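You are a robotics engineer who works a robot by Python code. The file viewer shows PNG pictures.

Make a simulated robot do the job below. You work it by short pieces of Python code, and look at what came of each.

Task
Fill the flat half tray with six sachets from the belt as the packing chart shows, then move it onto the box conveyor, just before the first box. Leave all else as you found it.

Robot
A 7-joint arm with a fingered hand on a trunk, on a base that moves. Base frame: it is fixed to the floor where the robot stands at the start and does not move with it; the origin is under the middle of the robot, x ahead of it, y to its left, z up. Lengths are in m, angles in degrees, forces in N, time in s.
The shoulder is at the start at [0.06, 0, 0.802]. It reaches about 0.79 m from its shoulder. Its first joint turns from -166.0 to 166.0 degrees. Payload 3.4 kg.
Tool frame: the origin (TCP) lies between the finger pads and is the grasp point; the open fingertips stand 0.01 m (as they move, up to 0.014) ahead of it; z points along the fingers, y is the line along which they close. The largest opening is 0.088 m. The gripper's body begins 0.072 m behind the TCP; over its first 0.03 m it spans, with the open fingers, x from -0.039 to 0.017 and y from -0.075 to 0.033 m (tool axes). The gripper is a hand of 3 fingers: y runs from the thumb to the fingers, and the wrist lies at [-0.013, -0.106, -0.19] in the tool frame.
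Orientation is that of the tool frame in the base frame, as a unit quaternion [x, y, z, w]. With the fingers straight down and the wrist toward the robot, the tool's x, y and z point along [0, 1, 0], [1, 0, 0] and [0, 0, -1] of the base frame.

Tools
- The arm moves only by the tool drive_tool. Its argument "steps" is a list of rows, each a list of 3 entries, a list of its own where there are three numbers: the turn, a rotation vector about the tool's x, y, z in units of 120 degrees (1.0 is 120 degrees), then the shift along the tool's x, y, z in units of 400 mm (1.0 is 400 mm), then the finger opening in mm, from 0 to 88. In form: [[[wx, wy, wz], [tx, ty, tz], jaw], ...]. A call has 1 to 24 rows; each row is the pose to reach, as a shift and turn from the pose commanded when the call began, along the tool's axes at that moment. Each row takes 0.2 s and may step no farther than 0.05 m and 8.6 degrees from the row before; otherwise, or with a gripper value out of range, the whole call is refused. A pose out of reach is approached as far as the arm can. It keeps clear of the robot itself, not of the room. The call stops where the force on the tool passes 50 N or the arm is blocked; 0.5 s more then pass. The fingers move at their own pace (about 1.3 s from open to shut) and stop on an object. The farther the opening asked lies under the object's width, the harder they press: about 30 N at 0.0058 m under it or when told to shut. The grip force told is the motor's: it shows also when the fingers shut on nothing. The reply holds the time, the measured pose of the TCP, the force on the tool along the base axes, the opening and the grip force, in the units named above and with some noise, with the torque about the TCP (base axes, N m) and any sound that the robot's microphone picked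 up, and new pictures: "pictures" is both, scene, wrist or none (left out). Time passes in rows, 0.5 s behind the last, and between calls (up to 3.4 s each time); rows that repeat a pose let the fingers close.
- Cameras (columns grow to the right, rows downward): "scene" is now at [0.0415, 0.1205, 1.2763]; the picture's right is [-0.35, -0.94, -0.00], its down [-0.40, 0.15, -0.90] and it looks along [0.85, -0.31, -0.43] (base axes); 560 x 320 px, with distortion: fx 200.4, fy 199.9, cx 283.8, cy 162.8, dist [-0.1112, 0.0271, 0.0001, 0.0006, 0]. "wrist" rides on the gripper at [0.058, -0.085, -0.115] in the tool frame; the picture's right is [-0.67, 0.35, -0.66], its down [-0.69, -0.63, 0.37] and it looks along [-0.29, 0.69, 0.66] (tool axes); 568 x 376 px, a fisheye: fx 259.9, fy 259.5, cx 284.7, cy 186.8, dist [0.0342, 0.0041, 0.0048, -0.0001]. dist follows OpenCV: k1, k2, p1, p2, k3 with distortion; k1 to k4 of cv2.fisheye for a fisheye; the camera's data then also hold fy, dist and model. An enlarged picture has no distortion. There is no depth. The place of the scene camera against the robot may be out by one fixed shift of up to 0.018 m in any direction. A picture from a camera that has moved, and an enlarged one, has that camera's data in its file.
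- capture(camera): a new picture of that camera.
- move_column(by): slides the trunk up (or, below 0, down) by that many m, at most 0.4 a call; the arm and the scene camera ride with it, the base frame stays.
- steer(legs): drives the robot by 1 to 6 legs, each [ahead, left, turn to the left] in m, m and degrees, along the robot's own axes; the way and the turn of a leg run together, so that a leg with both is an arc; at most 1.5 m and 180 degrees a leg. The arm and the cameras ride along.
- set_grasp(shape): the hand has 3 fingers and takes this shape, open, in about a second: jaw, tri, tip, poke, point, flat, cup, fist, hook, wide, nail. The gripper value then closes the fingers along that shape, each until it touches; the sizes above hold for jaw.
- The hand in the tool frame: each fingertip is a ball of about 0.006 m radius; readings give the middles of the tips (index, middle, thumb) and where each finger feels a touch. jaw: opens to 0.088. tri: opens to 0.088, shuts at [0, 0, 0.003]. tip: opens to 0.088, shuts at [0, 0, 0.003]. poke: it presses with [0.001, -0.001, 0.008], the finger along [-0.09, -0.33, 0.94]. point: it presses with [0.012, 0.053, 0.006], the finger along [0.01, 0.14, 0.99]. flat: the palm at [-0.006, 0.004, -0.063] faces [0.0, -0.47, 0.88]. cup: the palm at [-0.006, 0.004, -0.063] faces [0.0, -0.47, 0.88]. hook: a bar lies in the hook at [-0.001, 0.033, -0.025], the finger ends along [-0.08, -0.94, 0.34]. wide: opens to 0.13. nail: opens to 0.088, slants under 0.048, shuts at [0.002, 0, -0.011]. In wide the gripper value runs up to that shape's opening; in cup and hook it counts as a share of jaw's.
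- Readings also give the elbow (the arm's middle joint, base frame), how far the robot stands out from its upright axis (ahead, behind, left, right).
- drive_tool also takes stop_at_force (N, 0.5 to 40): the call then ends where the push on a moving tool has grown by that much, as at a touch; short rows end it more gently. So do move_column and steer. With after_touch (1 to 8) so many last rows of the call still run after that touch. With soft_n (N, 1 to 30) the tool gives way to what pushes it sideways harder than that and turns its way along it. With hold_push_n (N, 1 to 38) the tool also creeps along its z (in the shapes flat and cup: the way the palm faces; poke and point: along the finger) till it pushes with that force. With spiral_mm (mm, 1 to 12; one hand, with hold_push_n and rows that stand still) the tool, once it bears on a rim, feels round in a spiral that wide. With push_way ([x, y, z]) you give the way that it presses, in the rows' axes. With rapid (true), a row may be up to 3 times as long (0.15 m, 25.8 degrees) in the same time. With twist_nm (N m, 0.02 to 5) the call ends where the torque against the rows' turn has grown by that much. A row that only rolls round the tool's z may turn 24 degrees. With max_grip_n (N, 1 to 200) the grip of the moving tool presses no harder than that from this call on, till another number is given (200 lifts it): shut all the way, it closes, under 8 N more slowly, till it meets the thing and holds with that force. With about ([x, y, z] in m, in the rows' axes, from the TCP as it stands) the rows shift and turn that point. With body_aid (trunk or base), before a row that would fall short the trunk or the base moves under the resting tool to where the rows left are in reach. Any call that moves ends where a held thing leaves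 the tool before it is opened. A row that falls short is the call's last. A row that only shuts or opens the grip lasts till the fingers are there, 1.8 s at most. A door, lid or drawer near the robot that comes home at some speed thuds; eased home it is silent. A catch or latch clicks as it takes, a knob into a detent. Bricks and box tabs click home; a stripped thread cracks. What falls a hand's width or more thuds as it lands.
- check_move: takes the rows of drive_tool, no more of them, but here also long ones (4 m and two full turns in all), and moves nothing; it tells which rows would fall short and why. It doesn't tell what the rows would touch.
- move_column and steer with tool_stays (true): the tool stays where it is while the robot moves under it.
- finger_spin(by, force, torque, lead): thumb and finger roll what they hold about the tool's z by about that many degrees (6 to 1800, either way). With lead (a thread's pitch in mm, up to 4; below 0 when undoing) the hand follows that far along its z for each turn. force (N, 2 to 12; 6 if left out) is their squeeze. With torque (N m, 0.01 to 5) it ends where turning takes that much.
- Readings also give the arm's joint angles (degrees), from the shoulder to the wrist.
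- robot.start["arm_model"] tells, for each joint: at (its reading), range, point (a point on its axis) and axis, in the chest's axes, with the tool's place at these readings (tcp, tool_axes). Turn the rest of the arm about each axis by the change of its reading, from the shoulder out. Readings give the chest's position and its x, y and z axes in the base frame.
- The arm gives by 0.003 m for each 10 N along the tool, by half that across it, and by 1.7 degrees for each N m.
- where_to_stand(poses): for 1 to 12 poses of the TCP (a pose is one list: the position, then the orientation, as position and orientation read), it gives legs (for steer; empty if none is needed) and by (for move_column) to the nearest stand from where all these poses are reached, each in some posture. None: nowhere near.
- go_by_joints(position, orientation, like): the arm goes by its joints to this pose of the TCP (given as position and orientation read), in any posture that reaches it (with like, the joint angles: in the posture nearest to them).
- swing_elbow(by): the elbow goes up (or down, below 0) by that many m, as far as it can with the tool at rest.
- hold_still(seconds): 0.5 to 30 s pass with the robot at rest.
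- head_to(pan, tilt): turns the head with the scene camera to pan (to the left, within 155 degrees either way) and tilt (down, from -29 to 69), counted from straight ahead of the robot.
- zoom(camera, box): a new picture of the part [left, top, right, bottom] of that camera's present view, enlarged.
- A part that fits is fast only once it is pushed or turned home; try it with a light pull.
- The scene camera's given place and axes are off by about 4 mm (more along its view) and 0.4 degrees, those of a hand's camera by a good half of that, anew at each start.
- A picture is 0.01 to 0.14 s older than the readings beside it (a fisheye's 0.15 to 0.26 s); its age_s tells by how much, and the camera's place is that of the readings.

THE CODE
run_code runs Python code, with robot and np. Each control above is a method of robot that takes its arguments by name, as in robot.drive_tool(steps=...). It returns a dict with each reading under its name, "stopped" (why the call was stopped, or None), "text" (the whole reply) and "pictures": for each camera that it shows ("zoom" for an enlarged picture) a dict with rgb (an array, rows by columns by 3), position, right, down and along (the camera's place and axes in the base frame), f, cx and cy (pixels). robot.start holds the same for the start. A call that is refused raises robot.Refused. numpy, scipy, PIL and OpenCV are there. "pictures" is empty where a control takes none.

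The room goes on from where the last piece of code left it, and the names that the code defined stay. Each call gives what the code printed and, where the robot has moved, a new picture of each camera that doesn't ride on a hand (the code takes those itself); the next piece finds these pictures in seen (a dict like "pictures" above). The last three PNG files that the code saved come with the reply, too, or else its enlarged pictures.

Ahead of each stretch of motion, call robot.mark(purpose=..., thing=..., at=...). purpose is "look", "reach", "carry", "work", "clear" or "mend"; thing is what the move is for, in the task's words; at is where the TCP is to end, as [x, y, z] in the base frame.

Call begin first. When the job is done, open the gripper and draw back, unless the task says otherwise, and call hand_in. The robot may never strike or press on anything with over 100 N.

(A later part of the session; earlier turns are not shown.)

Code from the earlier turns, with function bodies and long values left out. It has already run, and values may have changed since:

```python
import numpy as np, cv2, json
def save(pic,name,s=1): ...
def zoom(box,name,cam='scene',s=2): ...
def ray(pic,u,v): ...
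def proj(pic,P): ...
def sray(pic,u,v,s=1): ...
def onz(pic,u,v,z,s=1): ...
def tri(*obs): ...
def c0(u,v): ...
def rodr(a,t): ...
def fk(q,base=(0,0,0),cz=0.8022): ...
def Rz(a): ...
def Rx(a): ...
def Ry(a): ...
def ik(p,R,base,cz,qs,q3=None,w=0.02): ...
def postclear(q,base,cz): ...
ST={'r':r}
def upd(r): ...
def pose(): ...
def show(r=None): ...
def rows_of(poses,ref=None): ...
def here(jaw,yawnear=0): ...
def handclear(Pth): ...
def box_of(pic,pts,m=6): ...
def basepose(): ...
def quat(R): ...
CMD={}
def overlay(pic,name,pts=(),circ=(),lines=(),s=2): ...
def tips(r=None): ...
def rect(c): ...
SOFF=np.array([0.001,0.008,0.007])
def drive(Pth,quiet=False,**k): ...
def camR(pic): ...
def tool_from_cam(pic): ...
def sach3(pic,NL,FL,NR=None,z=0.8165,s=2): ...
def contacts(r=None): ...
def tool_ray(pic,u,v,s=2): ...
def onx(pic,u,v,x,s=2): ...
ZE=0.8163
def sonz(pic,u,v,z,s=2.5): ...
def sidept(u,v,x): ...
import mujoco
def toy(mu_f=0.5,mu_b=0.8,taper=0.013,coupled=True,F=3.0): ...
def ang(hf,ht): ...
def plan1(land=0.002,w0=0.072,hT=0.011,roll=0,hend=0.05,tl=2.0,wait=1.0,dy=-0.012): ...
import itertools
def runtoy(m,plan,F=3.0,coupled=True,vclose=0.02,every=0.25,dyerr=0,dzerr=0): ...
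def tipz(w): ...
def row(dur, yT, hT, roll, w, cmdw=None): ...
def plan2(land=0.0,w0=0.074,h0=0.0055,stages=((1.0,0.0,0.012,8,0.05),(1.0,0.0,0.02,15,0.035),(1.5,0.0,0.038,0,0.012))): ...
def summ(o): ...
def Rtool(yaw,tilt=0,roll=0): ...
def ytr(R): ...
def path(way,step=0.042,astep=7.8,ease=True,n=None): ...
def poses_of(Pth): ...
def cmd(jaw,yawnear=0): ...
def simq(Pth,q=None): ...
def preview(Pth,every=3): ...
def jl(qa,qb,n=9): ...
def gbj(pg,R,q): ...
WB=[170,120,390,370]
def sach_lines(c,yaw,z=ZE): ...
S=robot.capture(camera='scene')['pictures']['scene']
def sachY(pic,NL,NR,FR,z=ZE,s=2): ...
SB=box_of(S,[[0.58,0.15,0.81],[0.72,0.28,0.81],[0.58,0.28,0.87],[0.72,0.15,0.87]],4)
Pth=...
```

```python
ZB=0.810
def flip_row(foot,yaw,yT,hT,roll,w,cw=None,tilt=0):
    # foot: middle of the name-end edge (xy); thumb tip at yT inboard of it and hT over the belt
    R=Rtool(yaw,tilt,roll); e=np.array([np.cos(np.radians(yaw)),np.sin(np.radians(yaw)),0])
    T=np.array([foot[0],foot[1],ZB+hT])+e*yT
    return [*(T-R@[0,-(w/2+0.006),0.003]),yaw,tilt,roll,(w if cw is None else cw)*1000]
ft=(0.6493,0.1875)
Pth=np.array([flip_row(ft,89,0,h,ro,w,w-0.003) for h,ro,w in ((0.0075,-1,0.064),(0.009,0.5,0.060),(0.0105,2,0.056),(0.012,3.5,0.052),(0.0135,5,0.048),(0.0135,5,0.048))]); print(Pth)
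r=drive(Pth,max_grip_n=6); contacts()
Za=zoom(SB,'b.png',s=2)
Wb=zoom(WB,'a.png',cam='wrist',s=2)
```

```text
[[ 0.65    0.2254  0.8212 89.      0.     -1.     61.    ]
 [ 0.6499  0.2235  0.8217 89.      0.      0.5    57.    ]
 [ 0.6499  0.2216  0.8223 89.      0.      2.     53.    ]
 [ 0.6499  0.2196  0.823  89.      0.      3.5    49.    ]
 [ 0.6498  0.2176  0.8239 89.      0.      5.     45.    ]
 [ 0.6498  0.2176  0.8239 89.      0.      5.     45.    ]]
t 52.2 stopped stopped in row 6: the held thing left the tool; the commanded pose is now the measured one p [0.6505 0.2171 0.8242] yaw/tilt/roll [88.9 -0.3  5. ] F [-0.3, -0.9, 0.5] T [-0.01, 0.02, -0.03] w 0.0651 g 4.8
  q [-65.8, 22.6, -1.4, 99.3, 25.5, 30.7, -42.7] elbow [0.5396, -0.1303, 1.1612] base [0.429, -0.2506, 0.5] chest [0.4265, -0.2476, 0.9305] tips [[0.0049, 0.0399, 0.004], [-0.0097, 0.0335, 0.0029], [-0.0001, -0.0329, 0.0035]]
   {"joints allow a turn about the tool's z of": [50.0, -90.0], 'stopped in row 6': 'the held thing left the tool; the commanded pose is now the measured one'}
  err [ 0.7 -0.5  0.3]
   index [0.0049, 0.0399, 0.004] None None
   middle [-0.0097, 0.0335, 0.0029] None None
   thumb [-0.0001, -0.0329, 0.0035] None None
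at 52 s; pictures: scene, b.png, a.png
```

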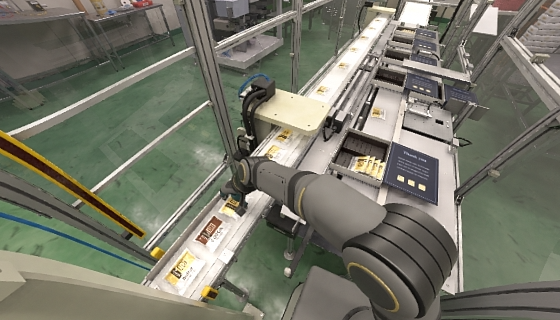

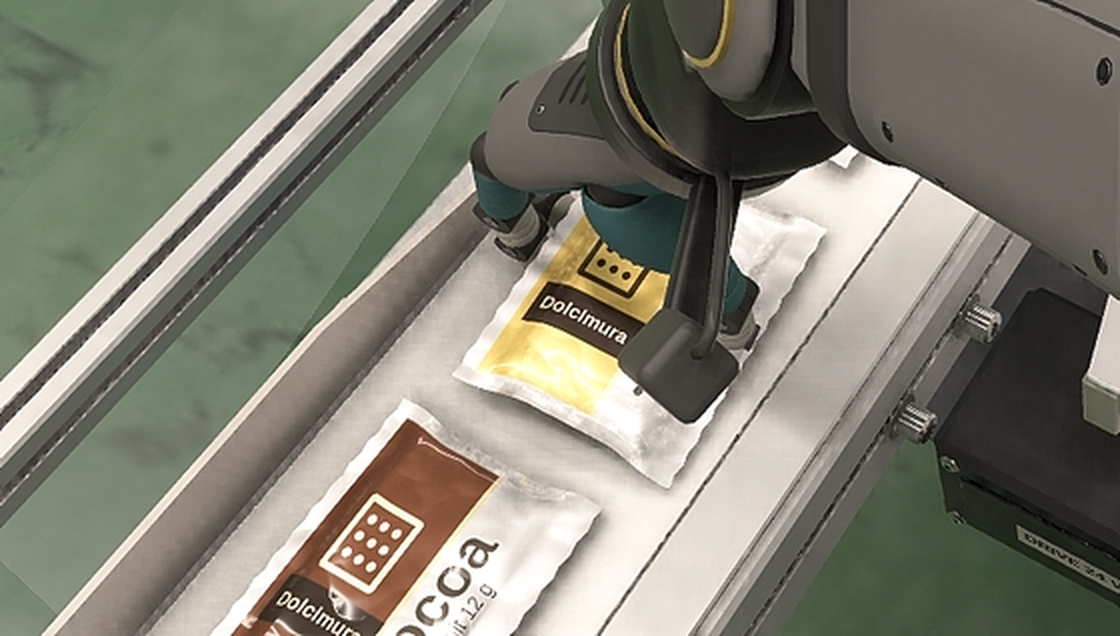

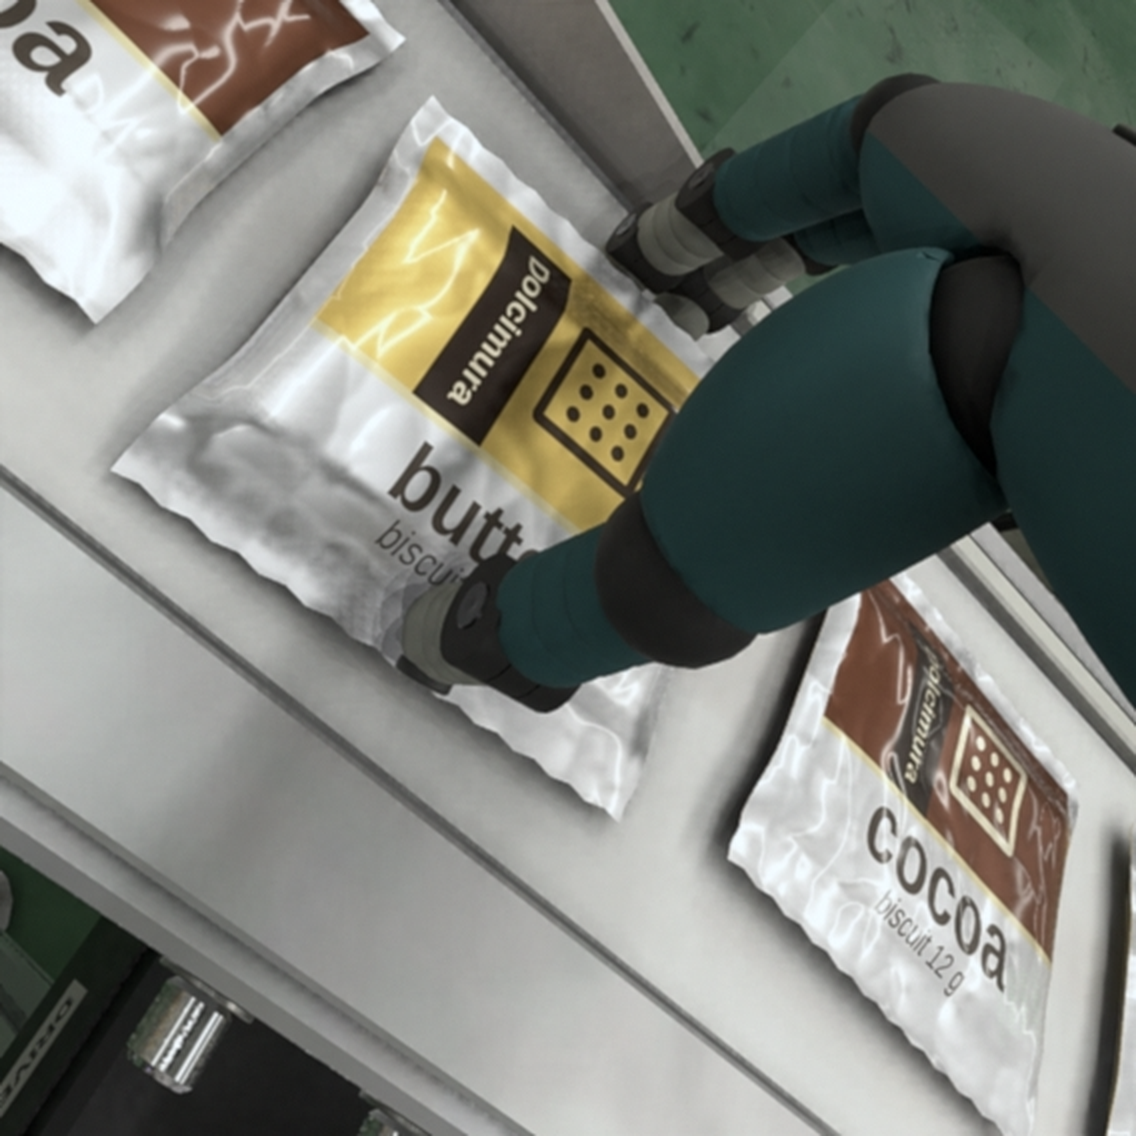

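```python
Wb=zoom(WB,'a.png',cam='wrist',s=2); print(Wb['age_s'],tool_from_cam(Wb)[0])
Za=zoom(SB,'b.png',s=2)
MS={k:toy(k[0],k[1],taper=0.0148) for k in [(0.35,0.5),(0.6,1.0),(1.0,0.5),(1.0,1.0)]}
def plan3(land=0.0,w0=0.076,v=0.007,rollmax=10,hend=0.044,wait=0.6,h0=0.0058):
    P=[row(0,land,0.03,-2,w0),row(1.0,land,h0,-2,w0),row(0.3,land,h0,-2,w0)]
    b=list(P[-1]); b[0]=0.01; b[4]=0; P.append(tuple(b)); b[0]=wait; P.append(tuple(b))
    y0,z0=b[1],b[2]
    for f in (0.33,0.66,1.0):
        P.append(((hend-z0)/3/v,y0-0.022*f,z0+(hend-z0)*f,-2+(rollmax+2)*min(1,f*1.5),0))
    l=list(P[-1]); l[0]=1.2; P.append(tuple(l)); l[0]=0.7; l[2]+=0.06; P.append(tuple(l)); l[0]=0.3; P.append(tuple(l))
    return P
for v,ro in itertools.product((0.006,0.010),(0,10,20)):
    print(v,ro,[summ(runtoy(m,plan3(v=v,rollmax=ro),F=8,coupled=c,vclose=0.016)) for m in MS.values() for c in (True,False)])
print(runtoy(MS[(0.6,1.0)],plan3(),F=8,coupled=False,vclose=0.016,every=0.4).round(1))
```

```text
0.215 [0.6481 0.2167 0.8243]
0.006 0 [' 91/38', ' 91/39', ' 91/35', ' 82/25', ' 82/21', ' 78/24', ' 82/25', ' 79/21']
0.006 10 [' 81/37', ' 81/38', ' 81/33', ' 80/30', ' 72/24', ' 71/24', ' 75/27', ' 71/25']
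0.006 20 [' 71/36', ' 71/36', ' 70/27', ' 70/27', ' 70/27', ' 70/27', ' 70/27', ' 70/27']
0.01 0 [' 91/30', ' 91/30', ' 85/26', ' 83/25', ' 82/20', ' 78/21', ' 82/22', ' 78/22']
0.01 10 [' 78/23', ' 78/23', ' 74/24', ' 73/24', ' 72/22', ' 70/22', ' 72/23', ' 71/23']
0.01 20 ['  -   ', '  -   ', ' 64/20', ' 64/20', ' 57/16', ' 57/16', ' 61/19', ' 61/19']
[[  0.   -0.    0.    6.   39.6  76.   -0.   -0.   32.9  -0. ]
 [  0.4  -0.    0.    6.   34.2  76.   -0.   -0.   24.   -0. ]
 [  0.8   4.7  -0.4   4.8  28.7  76.    0.    0.6  14.4   0. ]
 [  1.2  20.8  -0.1   0.3  29.4  76.   -0.    1.5   9.7   0. ]
 [  1.6  20.7  -0.1   0.3  29.7  70.9  -0.    3.8   9.7  -0. ]
 [  2.   20.7   1.9   0.4  31.6  64.5  -0.    4.6  10.2   0. ]
 [  2.4  22.3   2.9   0.3  32.2  58.1   3.6   3.7  12.6   0. ]
 [  2.8  24.3   1.6   0.3  31.   51.7   5.1   3.9  15.7   0.1]
 [  3.2  26.4  -0.3   0.2  29.5  45.3   6.1   4.7  18.7   0.1]
 [  3.6  29.1  -1.9   0.2  27.7  38.9   6.3   3.8  22.    0.2]
 [  4.   31.6  -3.9   0.1  26.   32.5   6.3   3.9  24.9   0.2]
 [  4.4  38.7  -4.2   0.2  27.1  26.1   3.2   6.1  27.    0.2]
 [  4.8  42.8  -4.2   0.2  27.1  19.7   2.7   7.1  29.5   0.2]
 [  5.2  46.4  -4.2   0.2  26.8  14.    2.4   7.5  32.    0.2]
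 [  5.6  50.2  -3.9   0.2  26.4   9.3   4.1   7.9  34.5   0.2]
 [  6.   56.1  -3.4   0.2  26.    6.    4.1   8.   37.3   0.3]
 [  6.4  61.3  -1.2   0.2  25.9   4.4   3.9   7.6  40.1   0.3]
 [  6.8  68.2   3.1   0.1  26.1   2.4   4.    7.3  42.9   0.3]
 [  7.2  71.2   6.5   0.1  26.5   0.    6.    7.6  44.1   0.3]
 [  7.6  71.7   7.2   0.1  26.6   0.    6.3   7.2  44.1   0.3]
 [  8.   71.9   7.4   0.1  26.7   0.    6.5   7.1  44.1   0.3]
 [  8.4  73.8   8.8  17.6  26.8   0.    6.2   7.2  61.9   0.4]
 [  8.8  75.7  10.2  51.7  27.    0.    6.2   7.1  96.2   0.4]
 [  9.2  77.   11.3  59.5  27.3   0.    6.2   7.  104.    0.4]]
at 52 s; pictures: a.png, b.png
```

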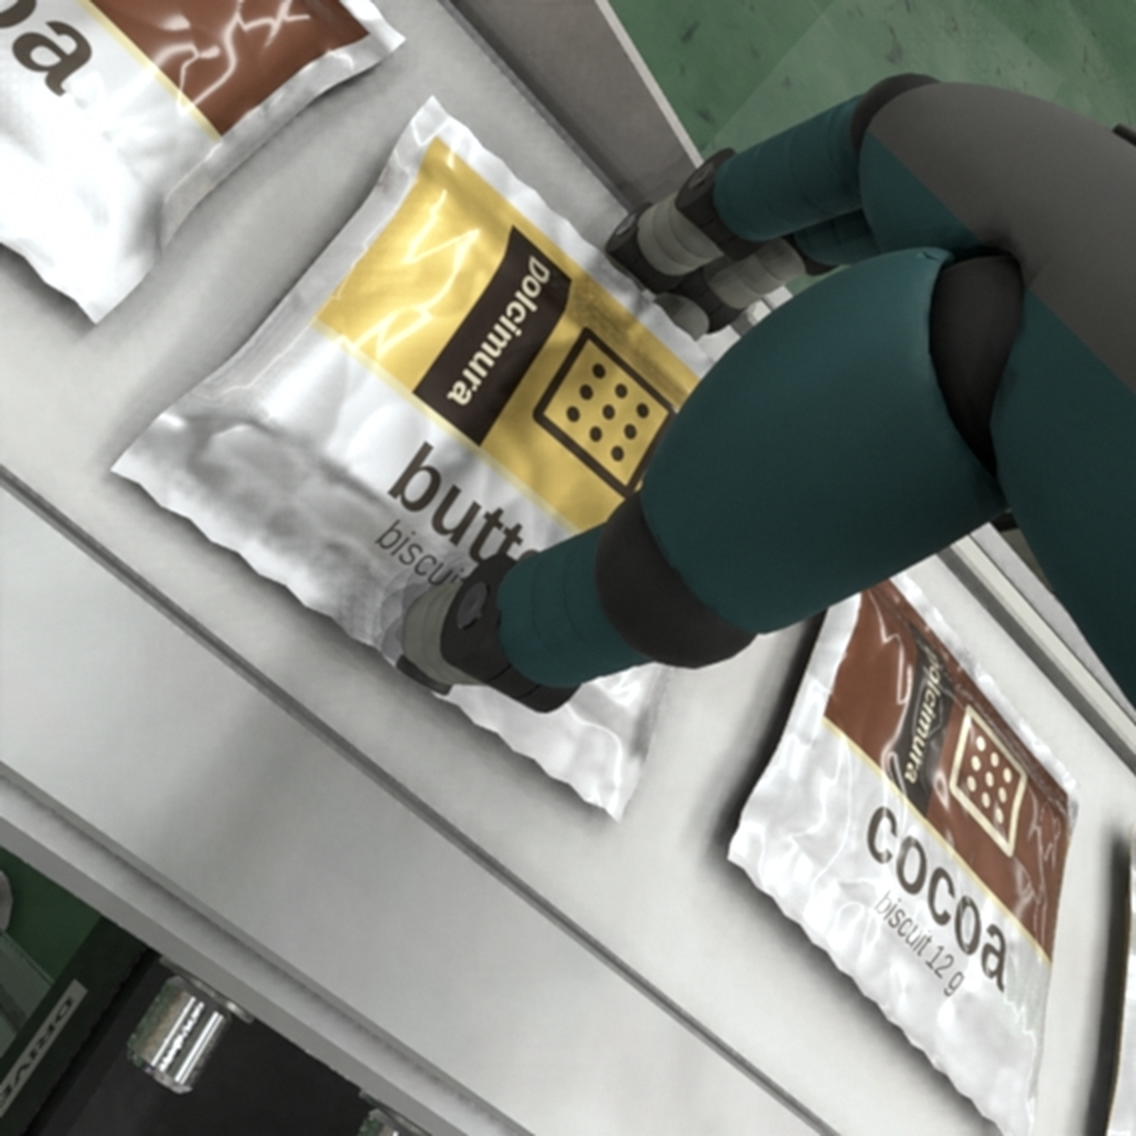

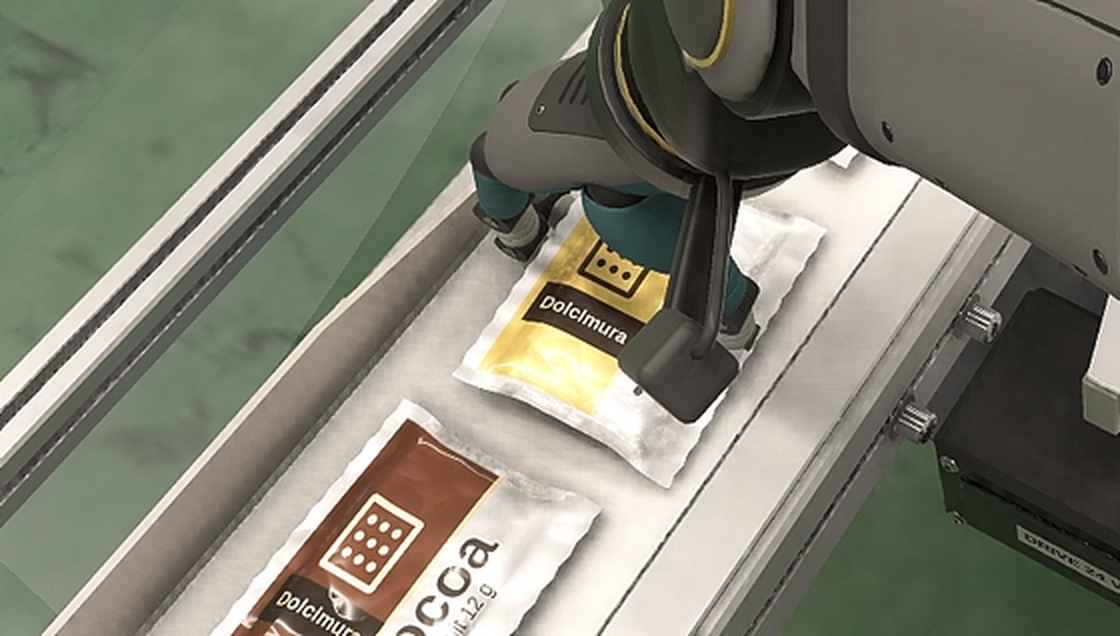

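```python
for z in (0.8135,0.815,0.8163): sachY(Wb,(432,95),(110,468),(620,824),z)
print(tri((Wb,432,95,2),(dict(Za,position=Za['position']+SOFF),452,377,2)),tri((Wb,110,468,2),(dict(Za,position=Za['position']+SOFF),671,489,2)),tri((Wb,620,824,2),(dict(Za,position=Za['position']+SOFF),829,230,2)))
print(ST['r']['position'],tool_from_cam(Wb)[0])
```

```text
foot mid [0.6473 0.18   0.8135] yaw 1.6 0.6 size 0.0938 0.0821 centre [0.6469 0.2211 0.8135]
foot mid [0.6466 0.1796 0.815 ] yaw 1.6 0.6 size 0.0927 0.0811 centre [0.6462 0.2202 0.815 ]
foot mid [0.646  0.1792 0.8163] yaw 1.6 0.6 size 0.0918 0.0803 centre [0.6456 0.2194 0.8163]
(array([0.5984, 0.2425, 0.8347]), [0.0008, 0.0008]) (array([0.6009, 0.1745, 0.8211]), [0.0024, 0.0024]) (array([0.7038, 0.1841, 0.8007]), [0.0009, 0.0009])
[0.6505, 0.2171, 0.8242] [0.6481 0.2167 0.8243]
at 52 s; pictures: none, as the robot has not moved
```

```python
robot.mark(purpose="mend",thing="butter sachet (1)",at=[0.650,0.226,0.82])
CMD['p']=np.array([0.650,0.2172,0.824]); CMD['R']=Rtool(89,0,5)
ft=(0.649,0.180)
Pth=np.array([flip_row(ft,90,yT,h,ro,w,cw) for yT,h,ro,w,cw in ((0.002,0.0145,3,0.070,0.077),(0.002,0.0145,0,0.076,0.077),(0.002,0.0135,-2,0.076,0.077),(0.002,0.011,-2,0.076,0.077),(0.002,0.009,-2,0.076,0.077),(0.002,0.007,-2,0.076,0.077),(0.002,0.0055,-2,0.076,0.077),(0.002,0.0055,-2,0.076,0.077))]); print(Pth)
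r=drive(Pth,max_grip_n=10); contacts()
Za=zoom(SB,'b.png',s=2)
Wb=zoom(WB,'a.png',cam='wrist',s=2)
```

```text
[[ 0.649   0.2231  0.8254 90.      0.      3.     77.    ]
 [ 0.649   0.226   0.8275 90.      0.      0.     77.    ]
 [ 0.649   0.2259  0.828  90.      0.     -2.     77.    ]
 [ 0.649   0.2259  0.8255 90.      0.     -2.     77.    ]
 [ 0.649   0.2259  0.8235 90.      0.     -2.     77.    ]
 [ 0.649   0.2259  0.8215 90.      0.     -2.     77.    ]
 [ 0.649   0.2259  0.82   90.      0.     -2.     77.    ]
 [ 0.649   0.2259  0.82   90.      0.     -2.     77.    ]]
t 54.4 stopped None p [0.6495 0.2265 0.8196] yaw/tilt/roll [89.9 -0.3 -2.2] F [0.1, -0.3, 1.7] T [0.03, -0.02, -0.01] w 0.0769 g 0.2
  q [-57.5, 21.9, 7.2, 104.1, 37.3, 22.3, -57.1] elbow [0.5531, -0.1377, 1.1594] base [0.429, -0.2506, 0.5] chest [0.4265, -0.2477, 0.9305] tips [[0.005, 0.0442, 0.003], [-0.0083, 0.0455, 0.0028], [0.0002, -0.0448, 0.0021]]
   {'touch': [None, [-0.0086, 0.0539, -0.0039], [-0.0003, -0.0463, 0.0083]], "joints allow a turn about the tool's z of": [40.0, -100.0]}
  err [ 0.5  0.6 -0.4]
   index [0.005, 0.0442, 0.003] None None
   middle [-0.0083, 0.0455, 0.0028] [-0.0086, 0.0539, -0.0039] [-0.3  8.4 -6.7]
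   thumb [0.0002, -0.0448, 0.0021] [-0.0003, -0.0463, 0.0083] [-0.5 -1.5  6.2]
at 54 s; pictures: scene, b.png, a.png
```

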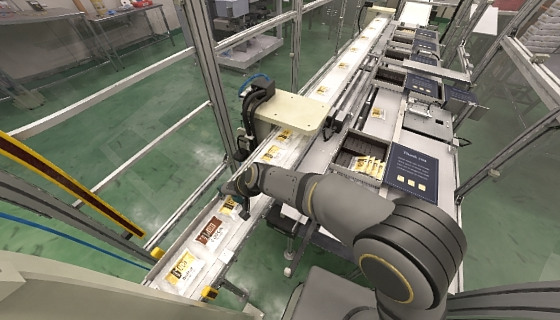

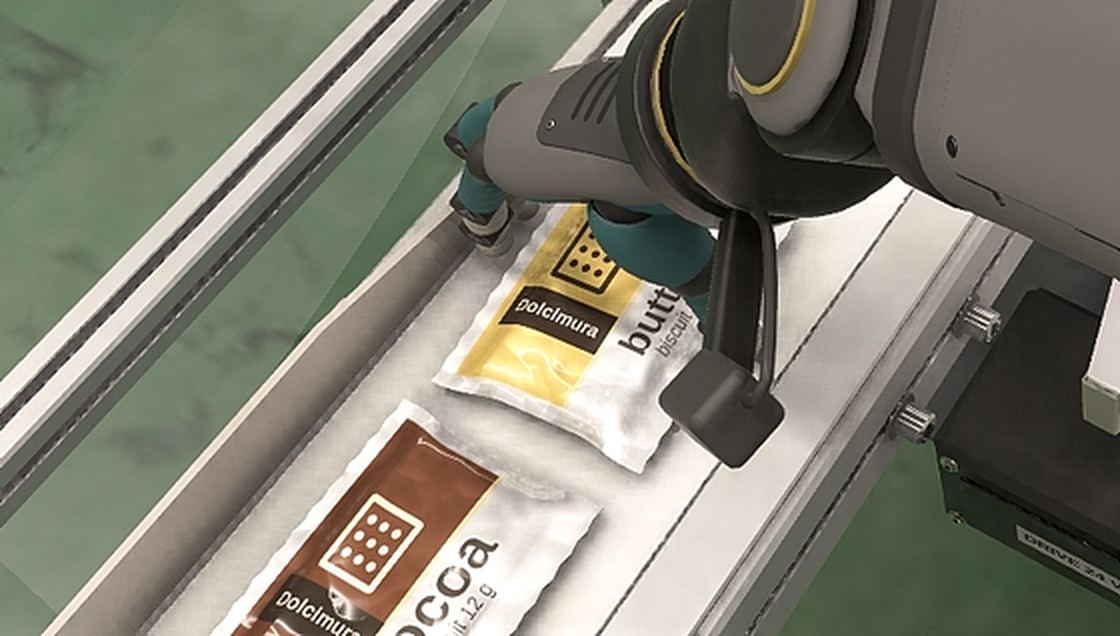

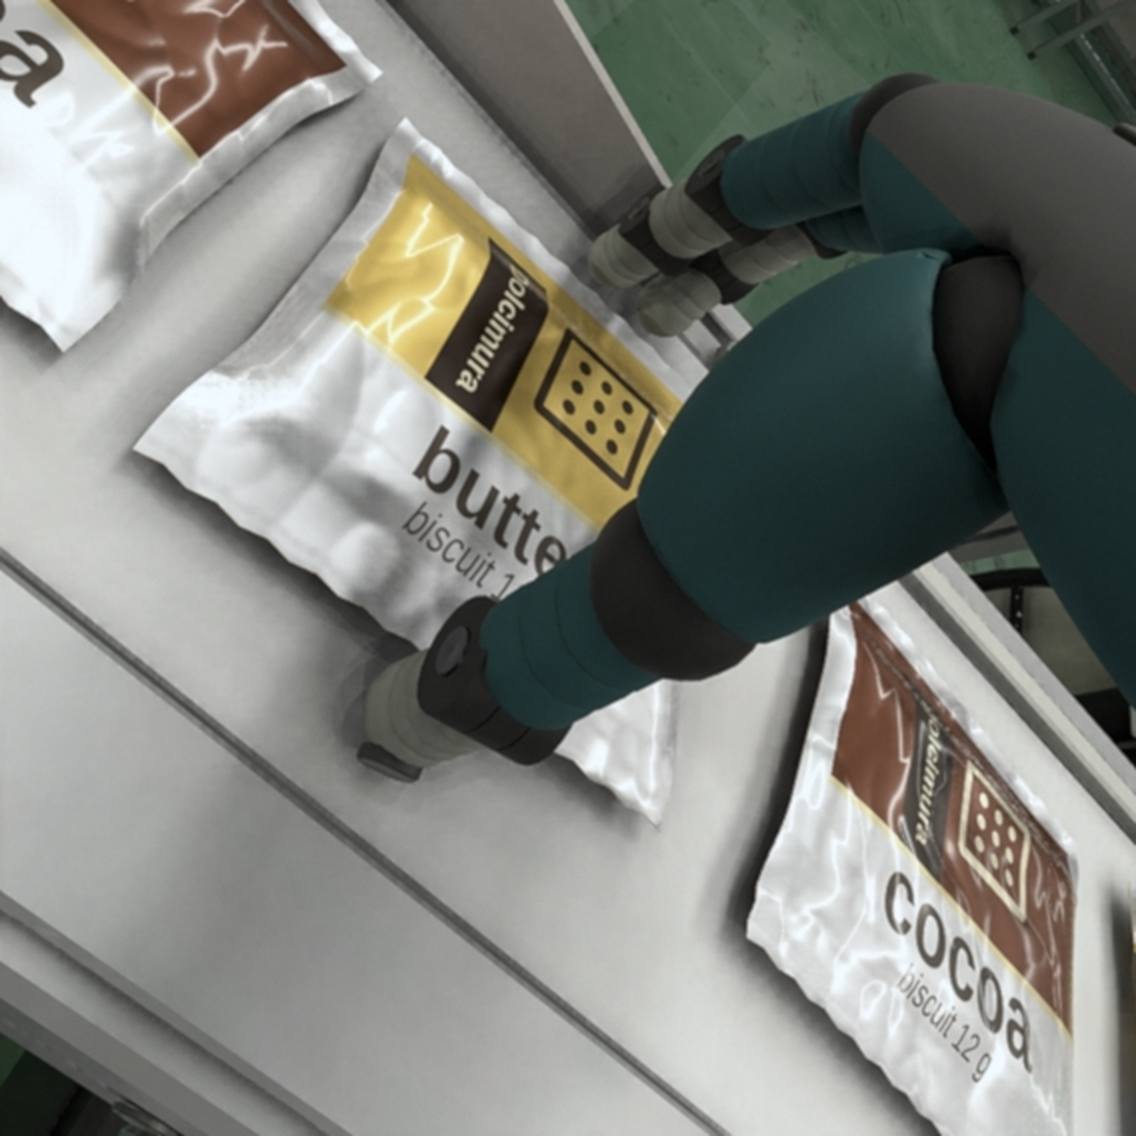

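```python
sachY(Wb,(405,117),(133,448),(660,826)); print(tool_from_cam(Wb)[0])
Pth=np.array([[0.649,y,z,90,0,-2,77] for y,z in ((0.222,0.8208),(0.217,0.8208),(0.2125,0.8208),(0.2135,0.825))]+[[0.649,0.216,0.831,90,0,-1,72],[0.649,0.2235,0.8315,90,0,0,71]])
r=drive(Pth); contacts()
Wb=zoom(WB,'a.png',cam='wrist',s=2); print(tool_from_cam(Wb)[0])
```

```text
foot mid [0.6487 0.1891 0.8163] yaw 2.8 2.3 size 0.0932 0.0728 centre [0.6473 0.2255 0.8163]
[0.6496 0.2253 0.821 ]
t 56.2 stopped None p [0.6484 0.2243 0.8318] yaw/tilt/roll [90.  -0.3 -0.2] F [0.0, -1.4, 0.2] T [-0.02, 0.01, -0.01] w 0.0704 g 0.0
  q [-60.1, 21.0, 4.5, 102.1, 32.0, 26.1, -50.9] elbow [0.5457, -0.1377, 1.1651] base [0.429, -0.2506, 0.5] chest [0.4265, -0.2476, 0.9305] tips [[0.0052, 0.039, 0.0035], [-0.009, 0.0411, 0.0032], [0.0006, -0.0393, 0.0038]]
   {"joints allow a turn about the tool's z of": [40.0, -100.0]}
  err [-0.6  0.8  0.3]
   index [0.0052, 0.039, 0.0035] None None
   middle [-0.009, 0.0411, 0.0032] None None
   thumb [0.0006, -0.0393, 0.0038] None None
[0.6473 0.2244 0.832 ]
at 56 s; pictures: scene, a.png
```

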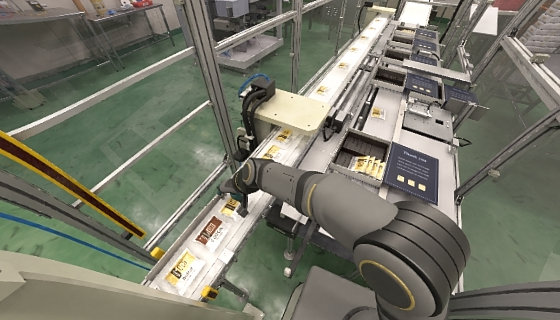

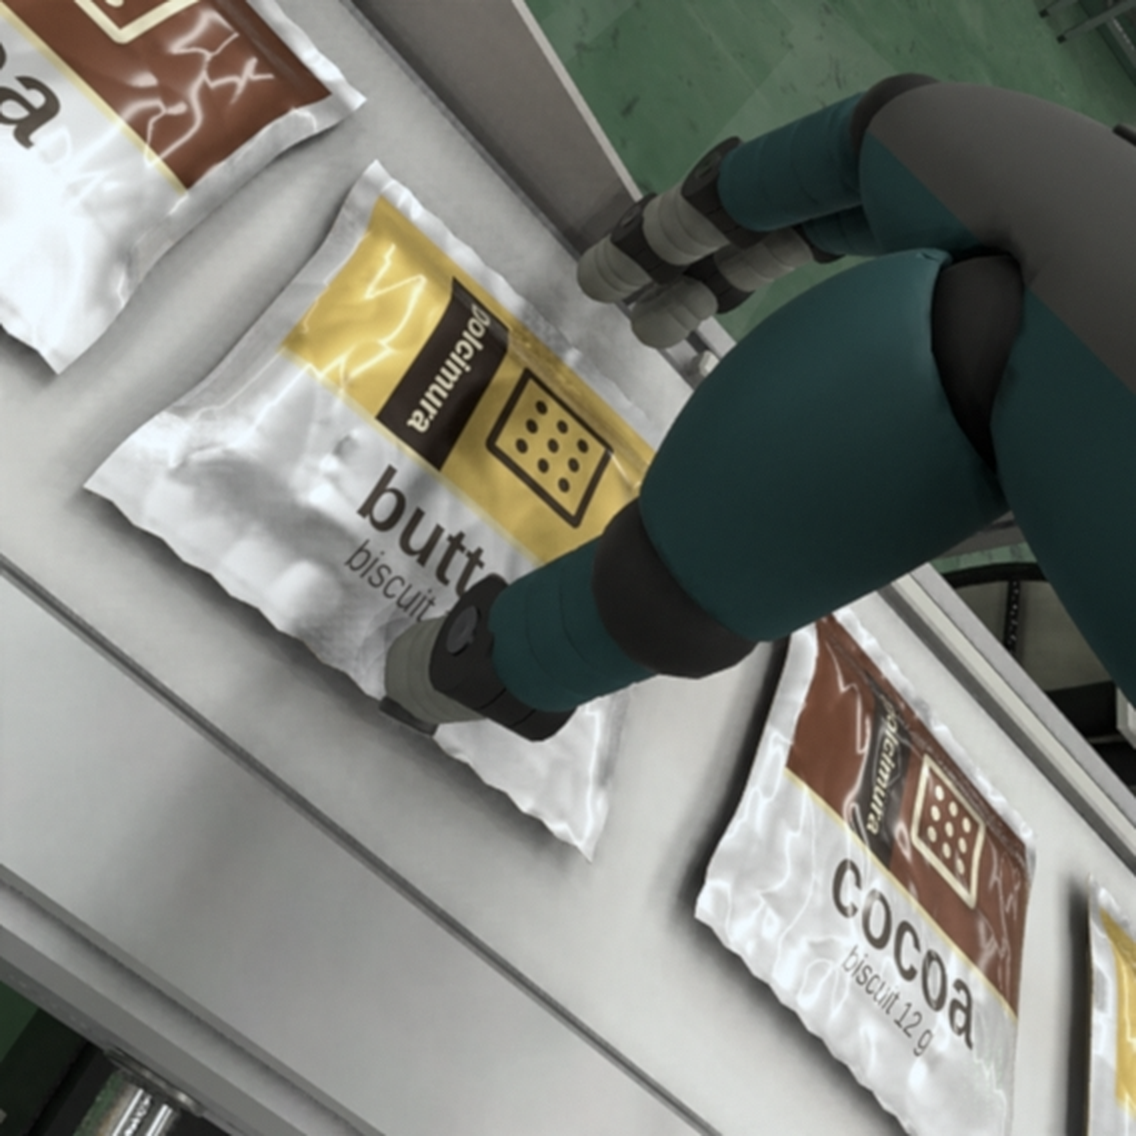

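```python
def footY(pic,NL,NR,FR,z=ZE,s=2):
    a,b,c=[onz(pic,*uv,z,s) for uv in (NL,NR,FR)]; e=c-b; w=a-b
    yaw=(np.degrees(np.arctan2(e[1],e[0]))*0.6+np.degrees(np.arctan2(-w[0],w[1]))*0.4)
    m=(b+c)/2; corr=CMD['p']-tool_from_cam(pic)[0]
    print('foot',m.round(4),'corr',corr.round(4),'yaw',round(yaw,1),'size',np.linalg.norm(e).round(4),np.linalg.norm(w).round(4))
    return m[:2]+corr[:2],yaw+90
ft,yw=footY(Wb,(376,158),(84,486),(592,861)); print(ft,yw)
yw=90.5
Pth=np.array([flip_row(ft,yw,0.005,h,0,0.068,0.071) for h in (0.017,0.015,0.0135,0.012,0.011,0.011)]); print(Pth)
r=drive(Pth); contacts()
Za=zoom(SB,'b.png',s=2)
Wb=zoom(WB,'a.png',cam='wrist',s=2)
```

```text
foot [0.6461 0.1842 0.8163] corr [ 0.0017 -0.0009 -0.0005] yaw 0.8 size 0.0929 0.0727
[0.6479 0.1833] 90.80799473764063
[[ 0.6475  0.2283  0.83   90.5     0.      0.     71.    ]
 [ 0.6475  0.2283  0.828  90.5     0.      0.     71.    ]
 [ 0.6475  0.2283  0.8265 90.5     0.      0.     71.    ]
 [ 0.6475  0.2283  0.825  90.5     0.      0.     71.    ]
 [ 0.6475  0.2283  0.824  90.5     0.      0.     71.    ]
 [ 0.6475  0.2283  0.824  90.5     0.      0.     71.    ]]
t 57.6 stopped None p [0.6463 0.2294 0.8253] yaw/tilt/roll [90.6 -0.2 -0.1] F [0.7, -1.0, 0.9] T [-0.06, 0.01, 0.02] w 0.0705 g 0.3
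  q [-60.1, 22.5, 5.0, 101.3, 32.0, 25.6, -51.3] elbow [0.5502, -0.1332, 1.1589] base [0.429, -0.2506, 0.5] chest [0.4265, -0.2476, 0.9305] tips [[0.0046, 0.0414, 0.0031], [-0.0086, 0.0426, 0.0028], [-0.0006, -0.0423, 0.0017]]
   {'touch': [None, None, [0.0002, -0.0403, 0.0068]], "joints allow a turn about the tool's z of": [40.0, -90.0]}
  err [-1.2  1.1  1.3]
   index [0.0046, 0.0414, 0.0031] None None
   middle [-0.0086, 0.0426, 0.0028] None None
   thumb [-0.0006, -0.0423, 0.0017] [0.0002, -0.0403, 0.0068] [0.8 2.  5.1]
at 58 s; pictures: scene, b.png, a.png
```

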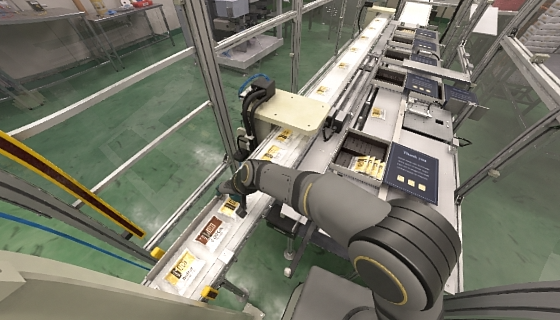

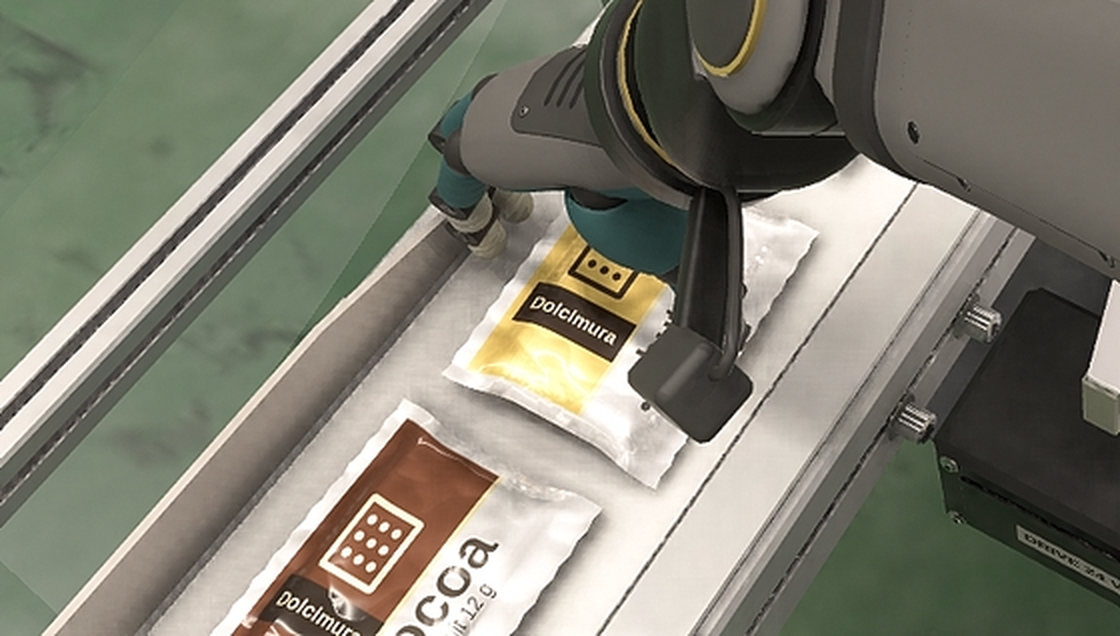

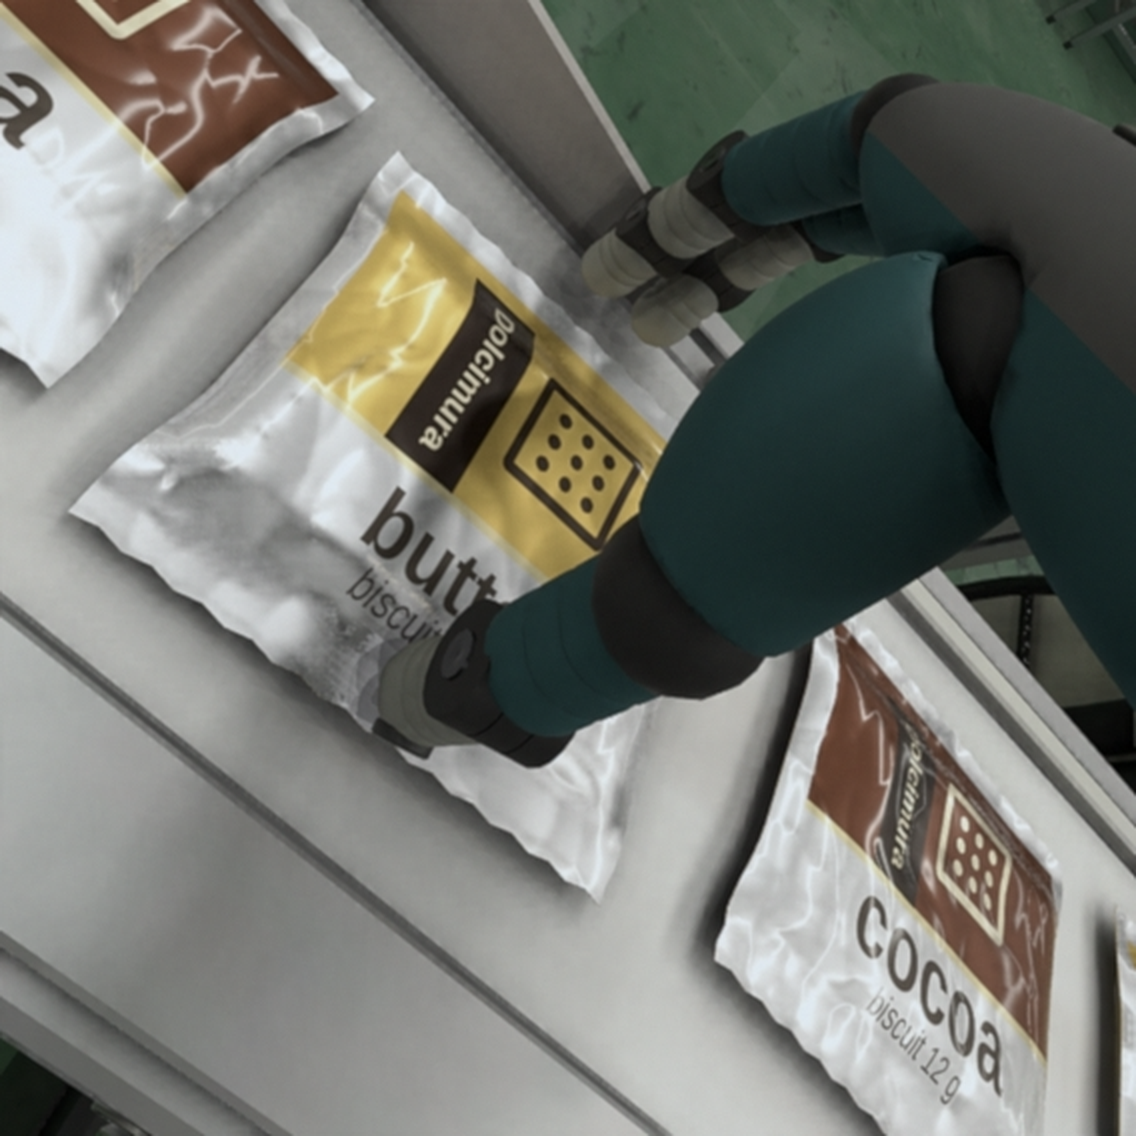

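```python
def theta(pic,NL,NR,s=2):
    # lean of the sachet from its near-left corners; the foot's height follows the lean
    best=None
    o,d=sray(pic,*NL,s)
    for th in np.arange(0,60,0.5):
        zf=ZB+max(0.0063*np.cos(np.radians(th))-0.0148*np.sin(np.radians(th)),0.0004)
        b=onz(pic,*NR,zf,s); a=onz(pic,*NL,zf+0.0728*np.sin(np.radians(th)),s); e=abs(np.linalg.norm(a-b)-0.0728)
        if best is None or e<best[0]: best=(round(e,4),th,b.round(4),a.round(4))
    return best
print(theta(Wb,(398,151),(68,513)))
p=CMD['p'].copy()
Pth=np.array([[p[0],p[1]+dy,p[2]-dz,yw,0,0,71] for dy,dz in ((0.0003,0.001),(0.0006,0.002),(0.001,0.003),(0.001,0.003))])
r=drive(Pth); contacts()
Za=zoom(SB,'b.png',s=2)
Wb=zoom(WB,'a.png',cam='wrist',s=2)
```

```text
(np.float64(0.0002), np.float64(4.0), array([0.5984, 0.1815, 0.8153]), array([0.5977, 0.2543, 0.8203]))
t 58.4 stopped None p [0.6489 0.2283 0.8229] yaw/tilt/roll [90.3 -0.3 -0.6] F [0.1, -1.0, 4.9] T [0.26, -0.05, -0.02] w 0.0705 g 0.1
  q [-59.5, 22.7, 5.5, 101.6, 32.8, 24.8, -52.3] elbow [0.5468, -0.1343, 1.1596] base [0.429, -0.2506, 0.5] chest [0.4263, -0.2481, 0.9306] tips [[0.0046, 0.0414, 0.0031], [-0.0086, 0.0426, 0.0028], [-0.0006, -0.0423, 0.0017]]
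   {'touch': [None, [-0.008, 0.0521, -0.0032], [-0.0005, -0.0398, 0.0079]], "joints allow a turn about the tool's z of": [40.0, -90.0]}
  err [ 1.4 -1.   1.9]
   index [0.0046, 0.0414, 0.0031] None None
   middle [-0.0086, 0.0426, 0.0028] [-0.008, 0.0521, -0.0032] [ 0.6  9.5 -6. ]
   thumb [-0.0006, -0.0423, 0.0017] [-0.0005, -0.0398, 0.0079] [0.1 2.5 6.2]
at 59 s; pictures: scene, b.png, a.png
```

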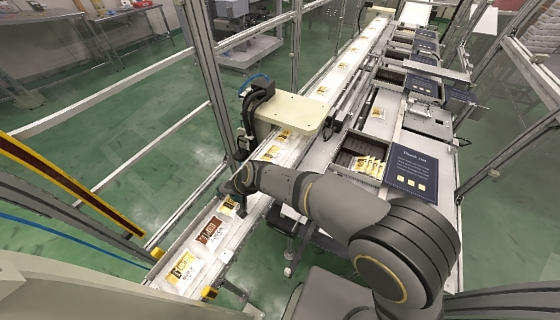

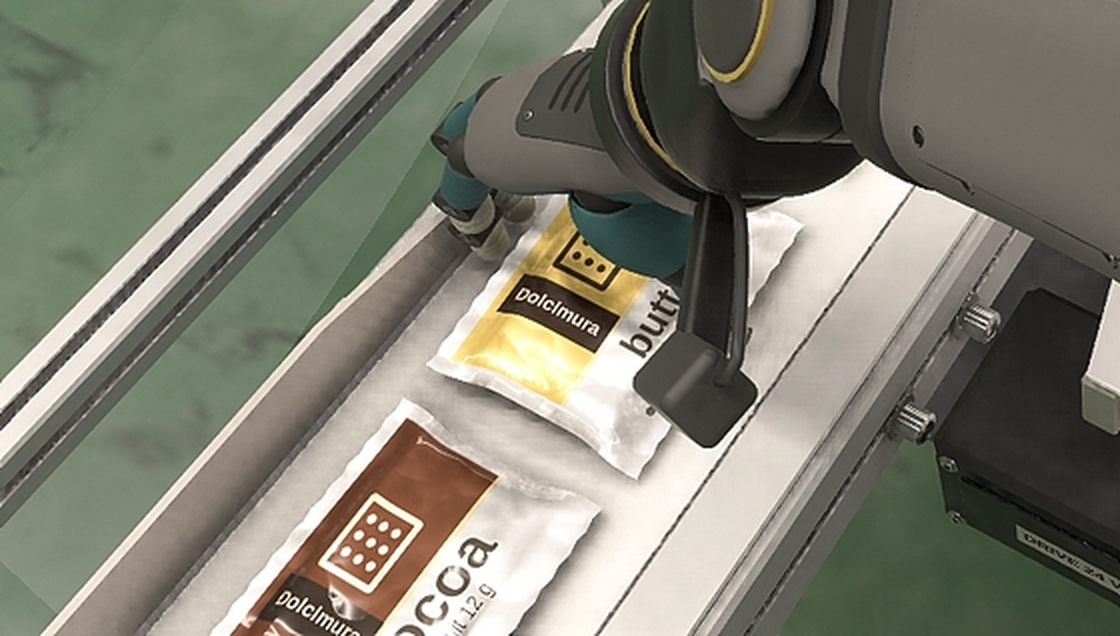

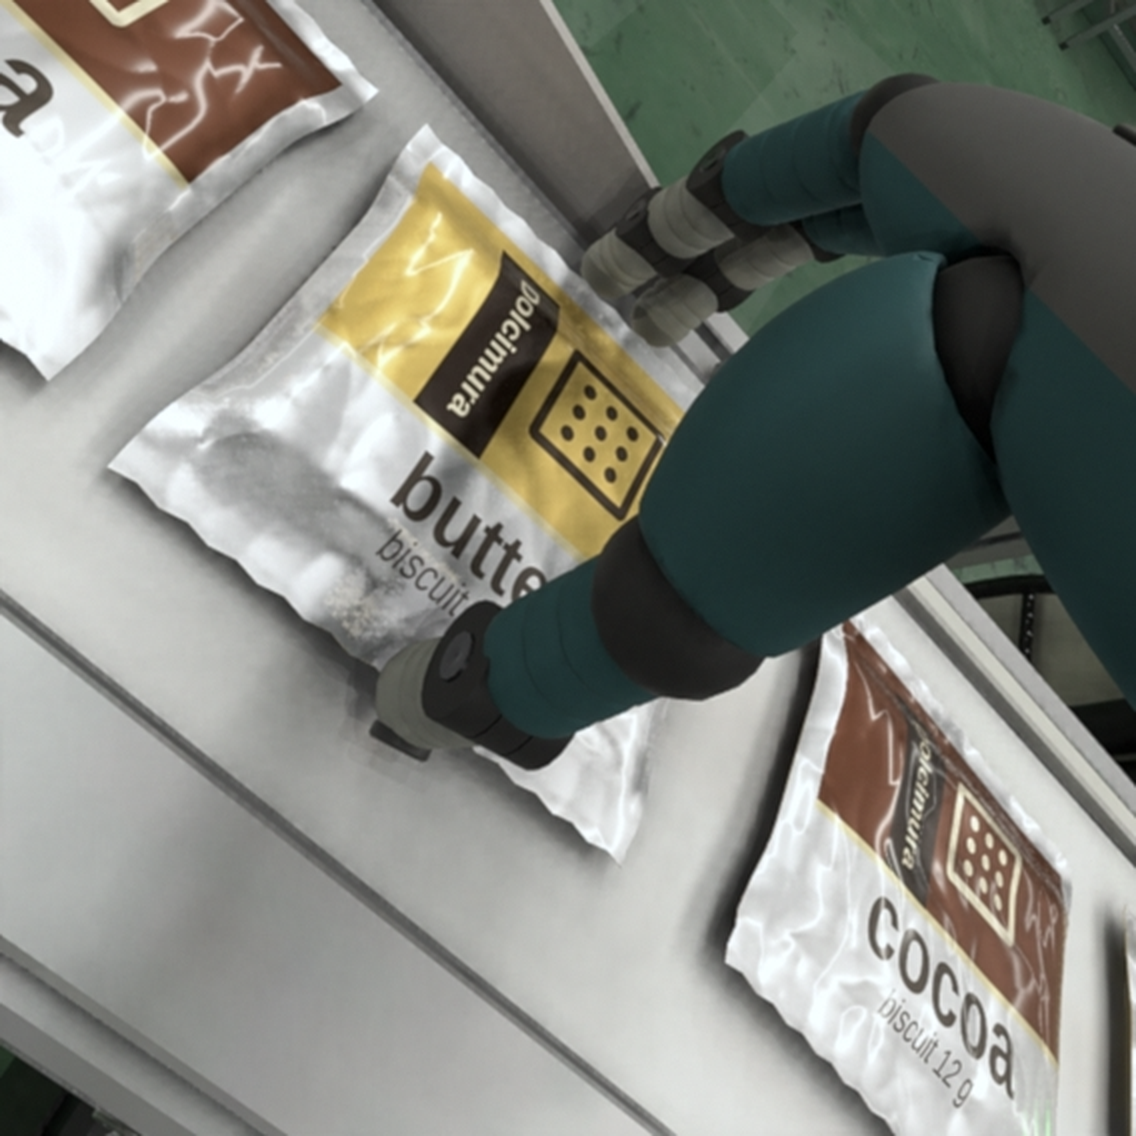

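```python
print(theta(Wb,(426,122),(107,467)))
def toy2(mu_f=0.25,mu_b=0.25,tc=0.004,taper=0.0155,L=0.0365,kd=0.12,edge=0.0005):
    v=[]
    for sx in(-1,1):
        for sy in(-1,1):
            v.append((sx*0.046,sy*L,edge));v.append((sx*0.046,sy*L,-edge))
            for sz in(-1,1): v.append((sx*(0.046-taper),sy*(L-taper),sz*0.0062))
    vs=' '.join('%g %g %g'%p for p in v)
    def cap(x,a,b,r): return f'<geom class="f" type="capsule" fromto="{x} 0 {-a} {x} 0 {-b}" size="{r}"/>'
    xml=f'''<mujoco><compiler angle="radian"/><option timestep="0.001" cone="elliptic" impratio="10" integrator="implicitfast" noslip_iterations="2"/>
    <default><geom solref="{tc} 1" solimp="0.9 0.97 0.002"/><default class="f"><geom contype="4" conaffinity="2" priority="2" friction="{mu_f} 0.002 0.0001" condim="4" mass="0.005"/></default></default>
    <asset><mesh name="s" vertex="{vs}"/></asset><worldbody>
    <geom type="plane" size="1 1 .1" priority="1" friction="{mu_b}" contype="1" conaffinity="6"/>
    <body name="s" pos="0 {L} 0.0062"><freejoint/><geom type="mesh" mesh="s" mass="0.013" contype="2" conaffinity="1"/></body>
    <body name="h" gravcomp="1"><joint name="y" type="slide" axis="0 1 0"/><joint name="z" type="slide" axis="0 0 1"/><joint name="r" axis="1 0 0"/>
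      <inertial pos="0 0 0" mass="1" diaginertia=".01 .01 .01"/><geom class="f" type="box" pos="0 0.004 0.075" size="0.025 0.03 0.011"/>
      <body pos="0 0.027 0.064" gravcomp="1"><joint name="f" axis="1 0 0" armature="0.0005"/>{cap(0.002,0,0.0345,0.0075)}{cap(0.002,0.0345,0.0555,0.0064)}{cap(0.002,0.0555,0.069,0.005)}
          <geom class="f" type="capsule" fromto="-0.012 0.012 -0.04 -0.012 0.002 -0.068" size="0.0052"/></body>
      <body pos="0 -0.021 0.069" gravcomp="1"><joint name="t" axis="-1 0 0" armature="0.0005"/>{cap(0,0,0.016,0.014)}{cap(0,0.016,0.03,0.0095)}{cap(0,0.03,0.056,0.0075)}
          <body pos="0 0 -0.056"><joint name="ip" axis="1 0 0" stiffness="{kd}" damping="0.01" armature="0.0001"/>{cap(0,0,0.019,0.006)}</body></body>
    </body></worldbody><actuator><position joint="y" kp="6000" kv="150"/><position joint="z" kp="3300" kv="120"/><position joint="r" kp="34" kv="1"/>
    <position joint="f" kp="9" kv="0.1"/><position joint="t" kp="9" kv="0.1"/></actuator></mujoco>'''
    return mujoco.MjModel.from_xml_string(xml)
def press(land,w,roll=0,T=1.2,h1=0.0055,h0=0.017,dl=0):
    return [row(0,land,h0,roll,w),row(T,land+dl,h1,roll,w),row(0.4,land+dl,h1,roll,w)]
for mf,mb in [(0.2,0.2),(0.25,0.25),(0.4,0.1),(0.3,0.3)]:
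    m=toy2(mf,mb,kd=0.5)
    o=runtoy(m,press(0.003,0.088,T=1.5,h1=0.009),F=50,every=0.1); print(mf,mb,'free max',o[:,1].max().round(1))
    for land,w in [(0.0005,0.069),(0.003,0.066),(0.005,0.063),(0.007,0.060),(0.005,0.066),(0.009,0.060)]:
        o=runtoy(m,press(land,w,roll=-1),F=50,every=0.1); print('   ',land,w,'theta',o[-1,1].round(0),'maxF',o[:,6].max().round(1),o[:,7].max().round(1),'z',o[-1,8].round(1))
```

```text
(np.float64(0.0001), np.float64(6.0), array([0.6003, 0.1893, 0.8147]), array([0.6   , 0.2619, 0.8223]))
0.2 0.2 free max 10.9
    0.0005 0.069 theta 8.0 maxF 1.7 2.0 z 9.3
    0.003 0.066 theta 9.0 maxF 2.3 3.2 z 10.1
    0.005 0.063 theta 11.0 maxF 2.1 3.2 z 11.5
    0.007 0.06 theta 12.0 maxF 3.1 3.8 z 12.1
    0.005 0.066 theta 9.0 maxF 2.3 3.2 z 10.1
    0.009 0.06 theta 12.0 maxF 2.6 3.9 z 12.1
0.25 0.25 free max 17.4
    0.0005 0.069 theta 20.0 maxF 0.3 0.8 z 9.6
    0.003 0.066 theta 11.0 maxF 1.9 2.9 z 10.6
    0.005 0.063 theta 11.0 maxF 2.1 3.1 z 11.6
    0.007 0.06 theta 12.0 maxF 2.6 3.7 z 12.3
    0.005 0.066 theta 20.0 maxF 0.9 1.9 z 9.8
    0.009 0.06 theta 12.0 maxF 2.6 3.7 z 12.3
0.4 0.1 free max 12.5
    0.0005 0.069 theta 8.0 maxF 1.7 2.0 z 9.3
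    0.003 0.066 theta 10.0 maxF 1.9 2.8 z 10.6
    0.005 0.063 theta 12.0 maxF 1.8 2.8 z 11.9
    0.007 0.06 theta 12.0 maxF 2.3 3.3 z 12.7
    0.005 0.066 theta 10.0 maxF 1.9 2.8 z 10.6
    0.009 0.06 theta 12.0 maxF 2.3 3.3 z 12.7
0.3 0.3 free max 20.2
    0.0005 0.069 theta 20.0 maxF 0.3 0.8 z 9.6
    0.003 0.066 theta 20.0 maxF 0.9 1.9 z 9.9
    0.005 0.063 theta 20.0 maxF 1.2 2.8 z 10.6
    0.007 0.06 theta 21.0 maxF 2.8 3.8 z 11.3
    0.005 0.066 theta 20.0 maxF 0.9 1.9 z 9.9
    0.009 0.06 theta 20.0 maxF 1.9 3.5 z 11.4
at 59 s; pictures: none, as the robot has not moved
```

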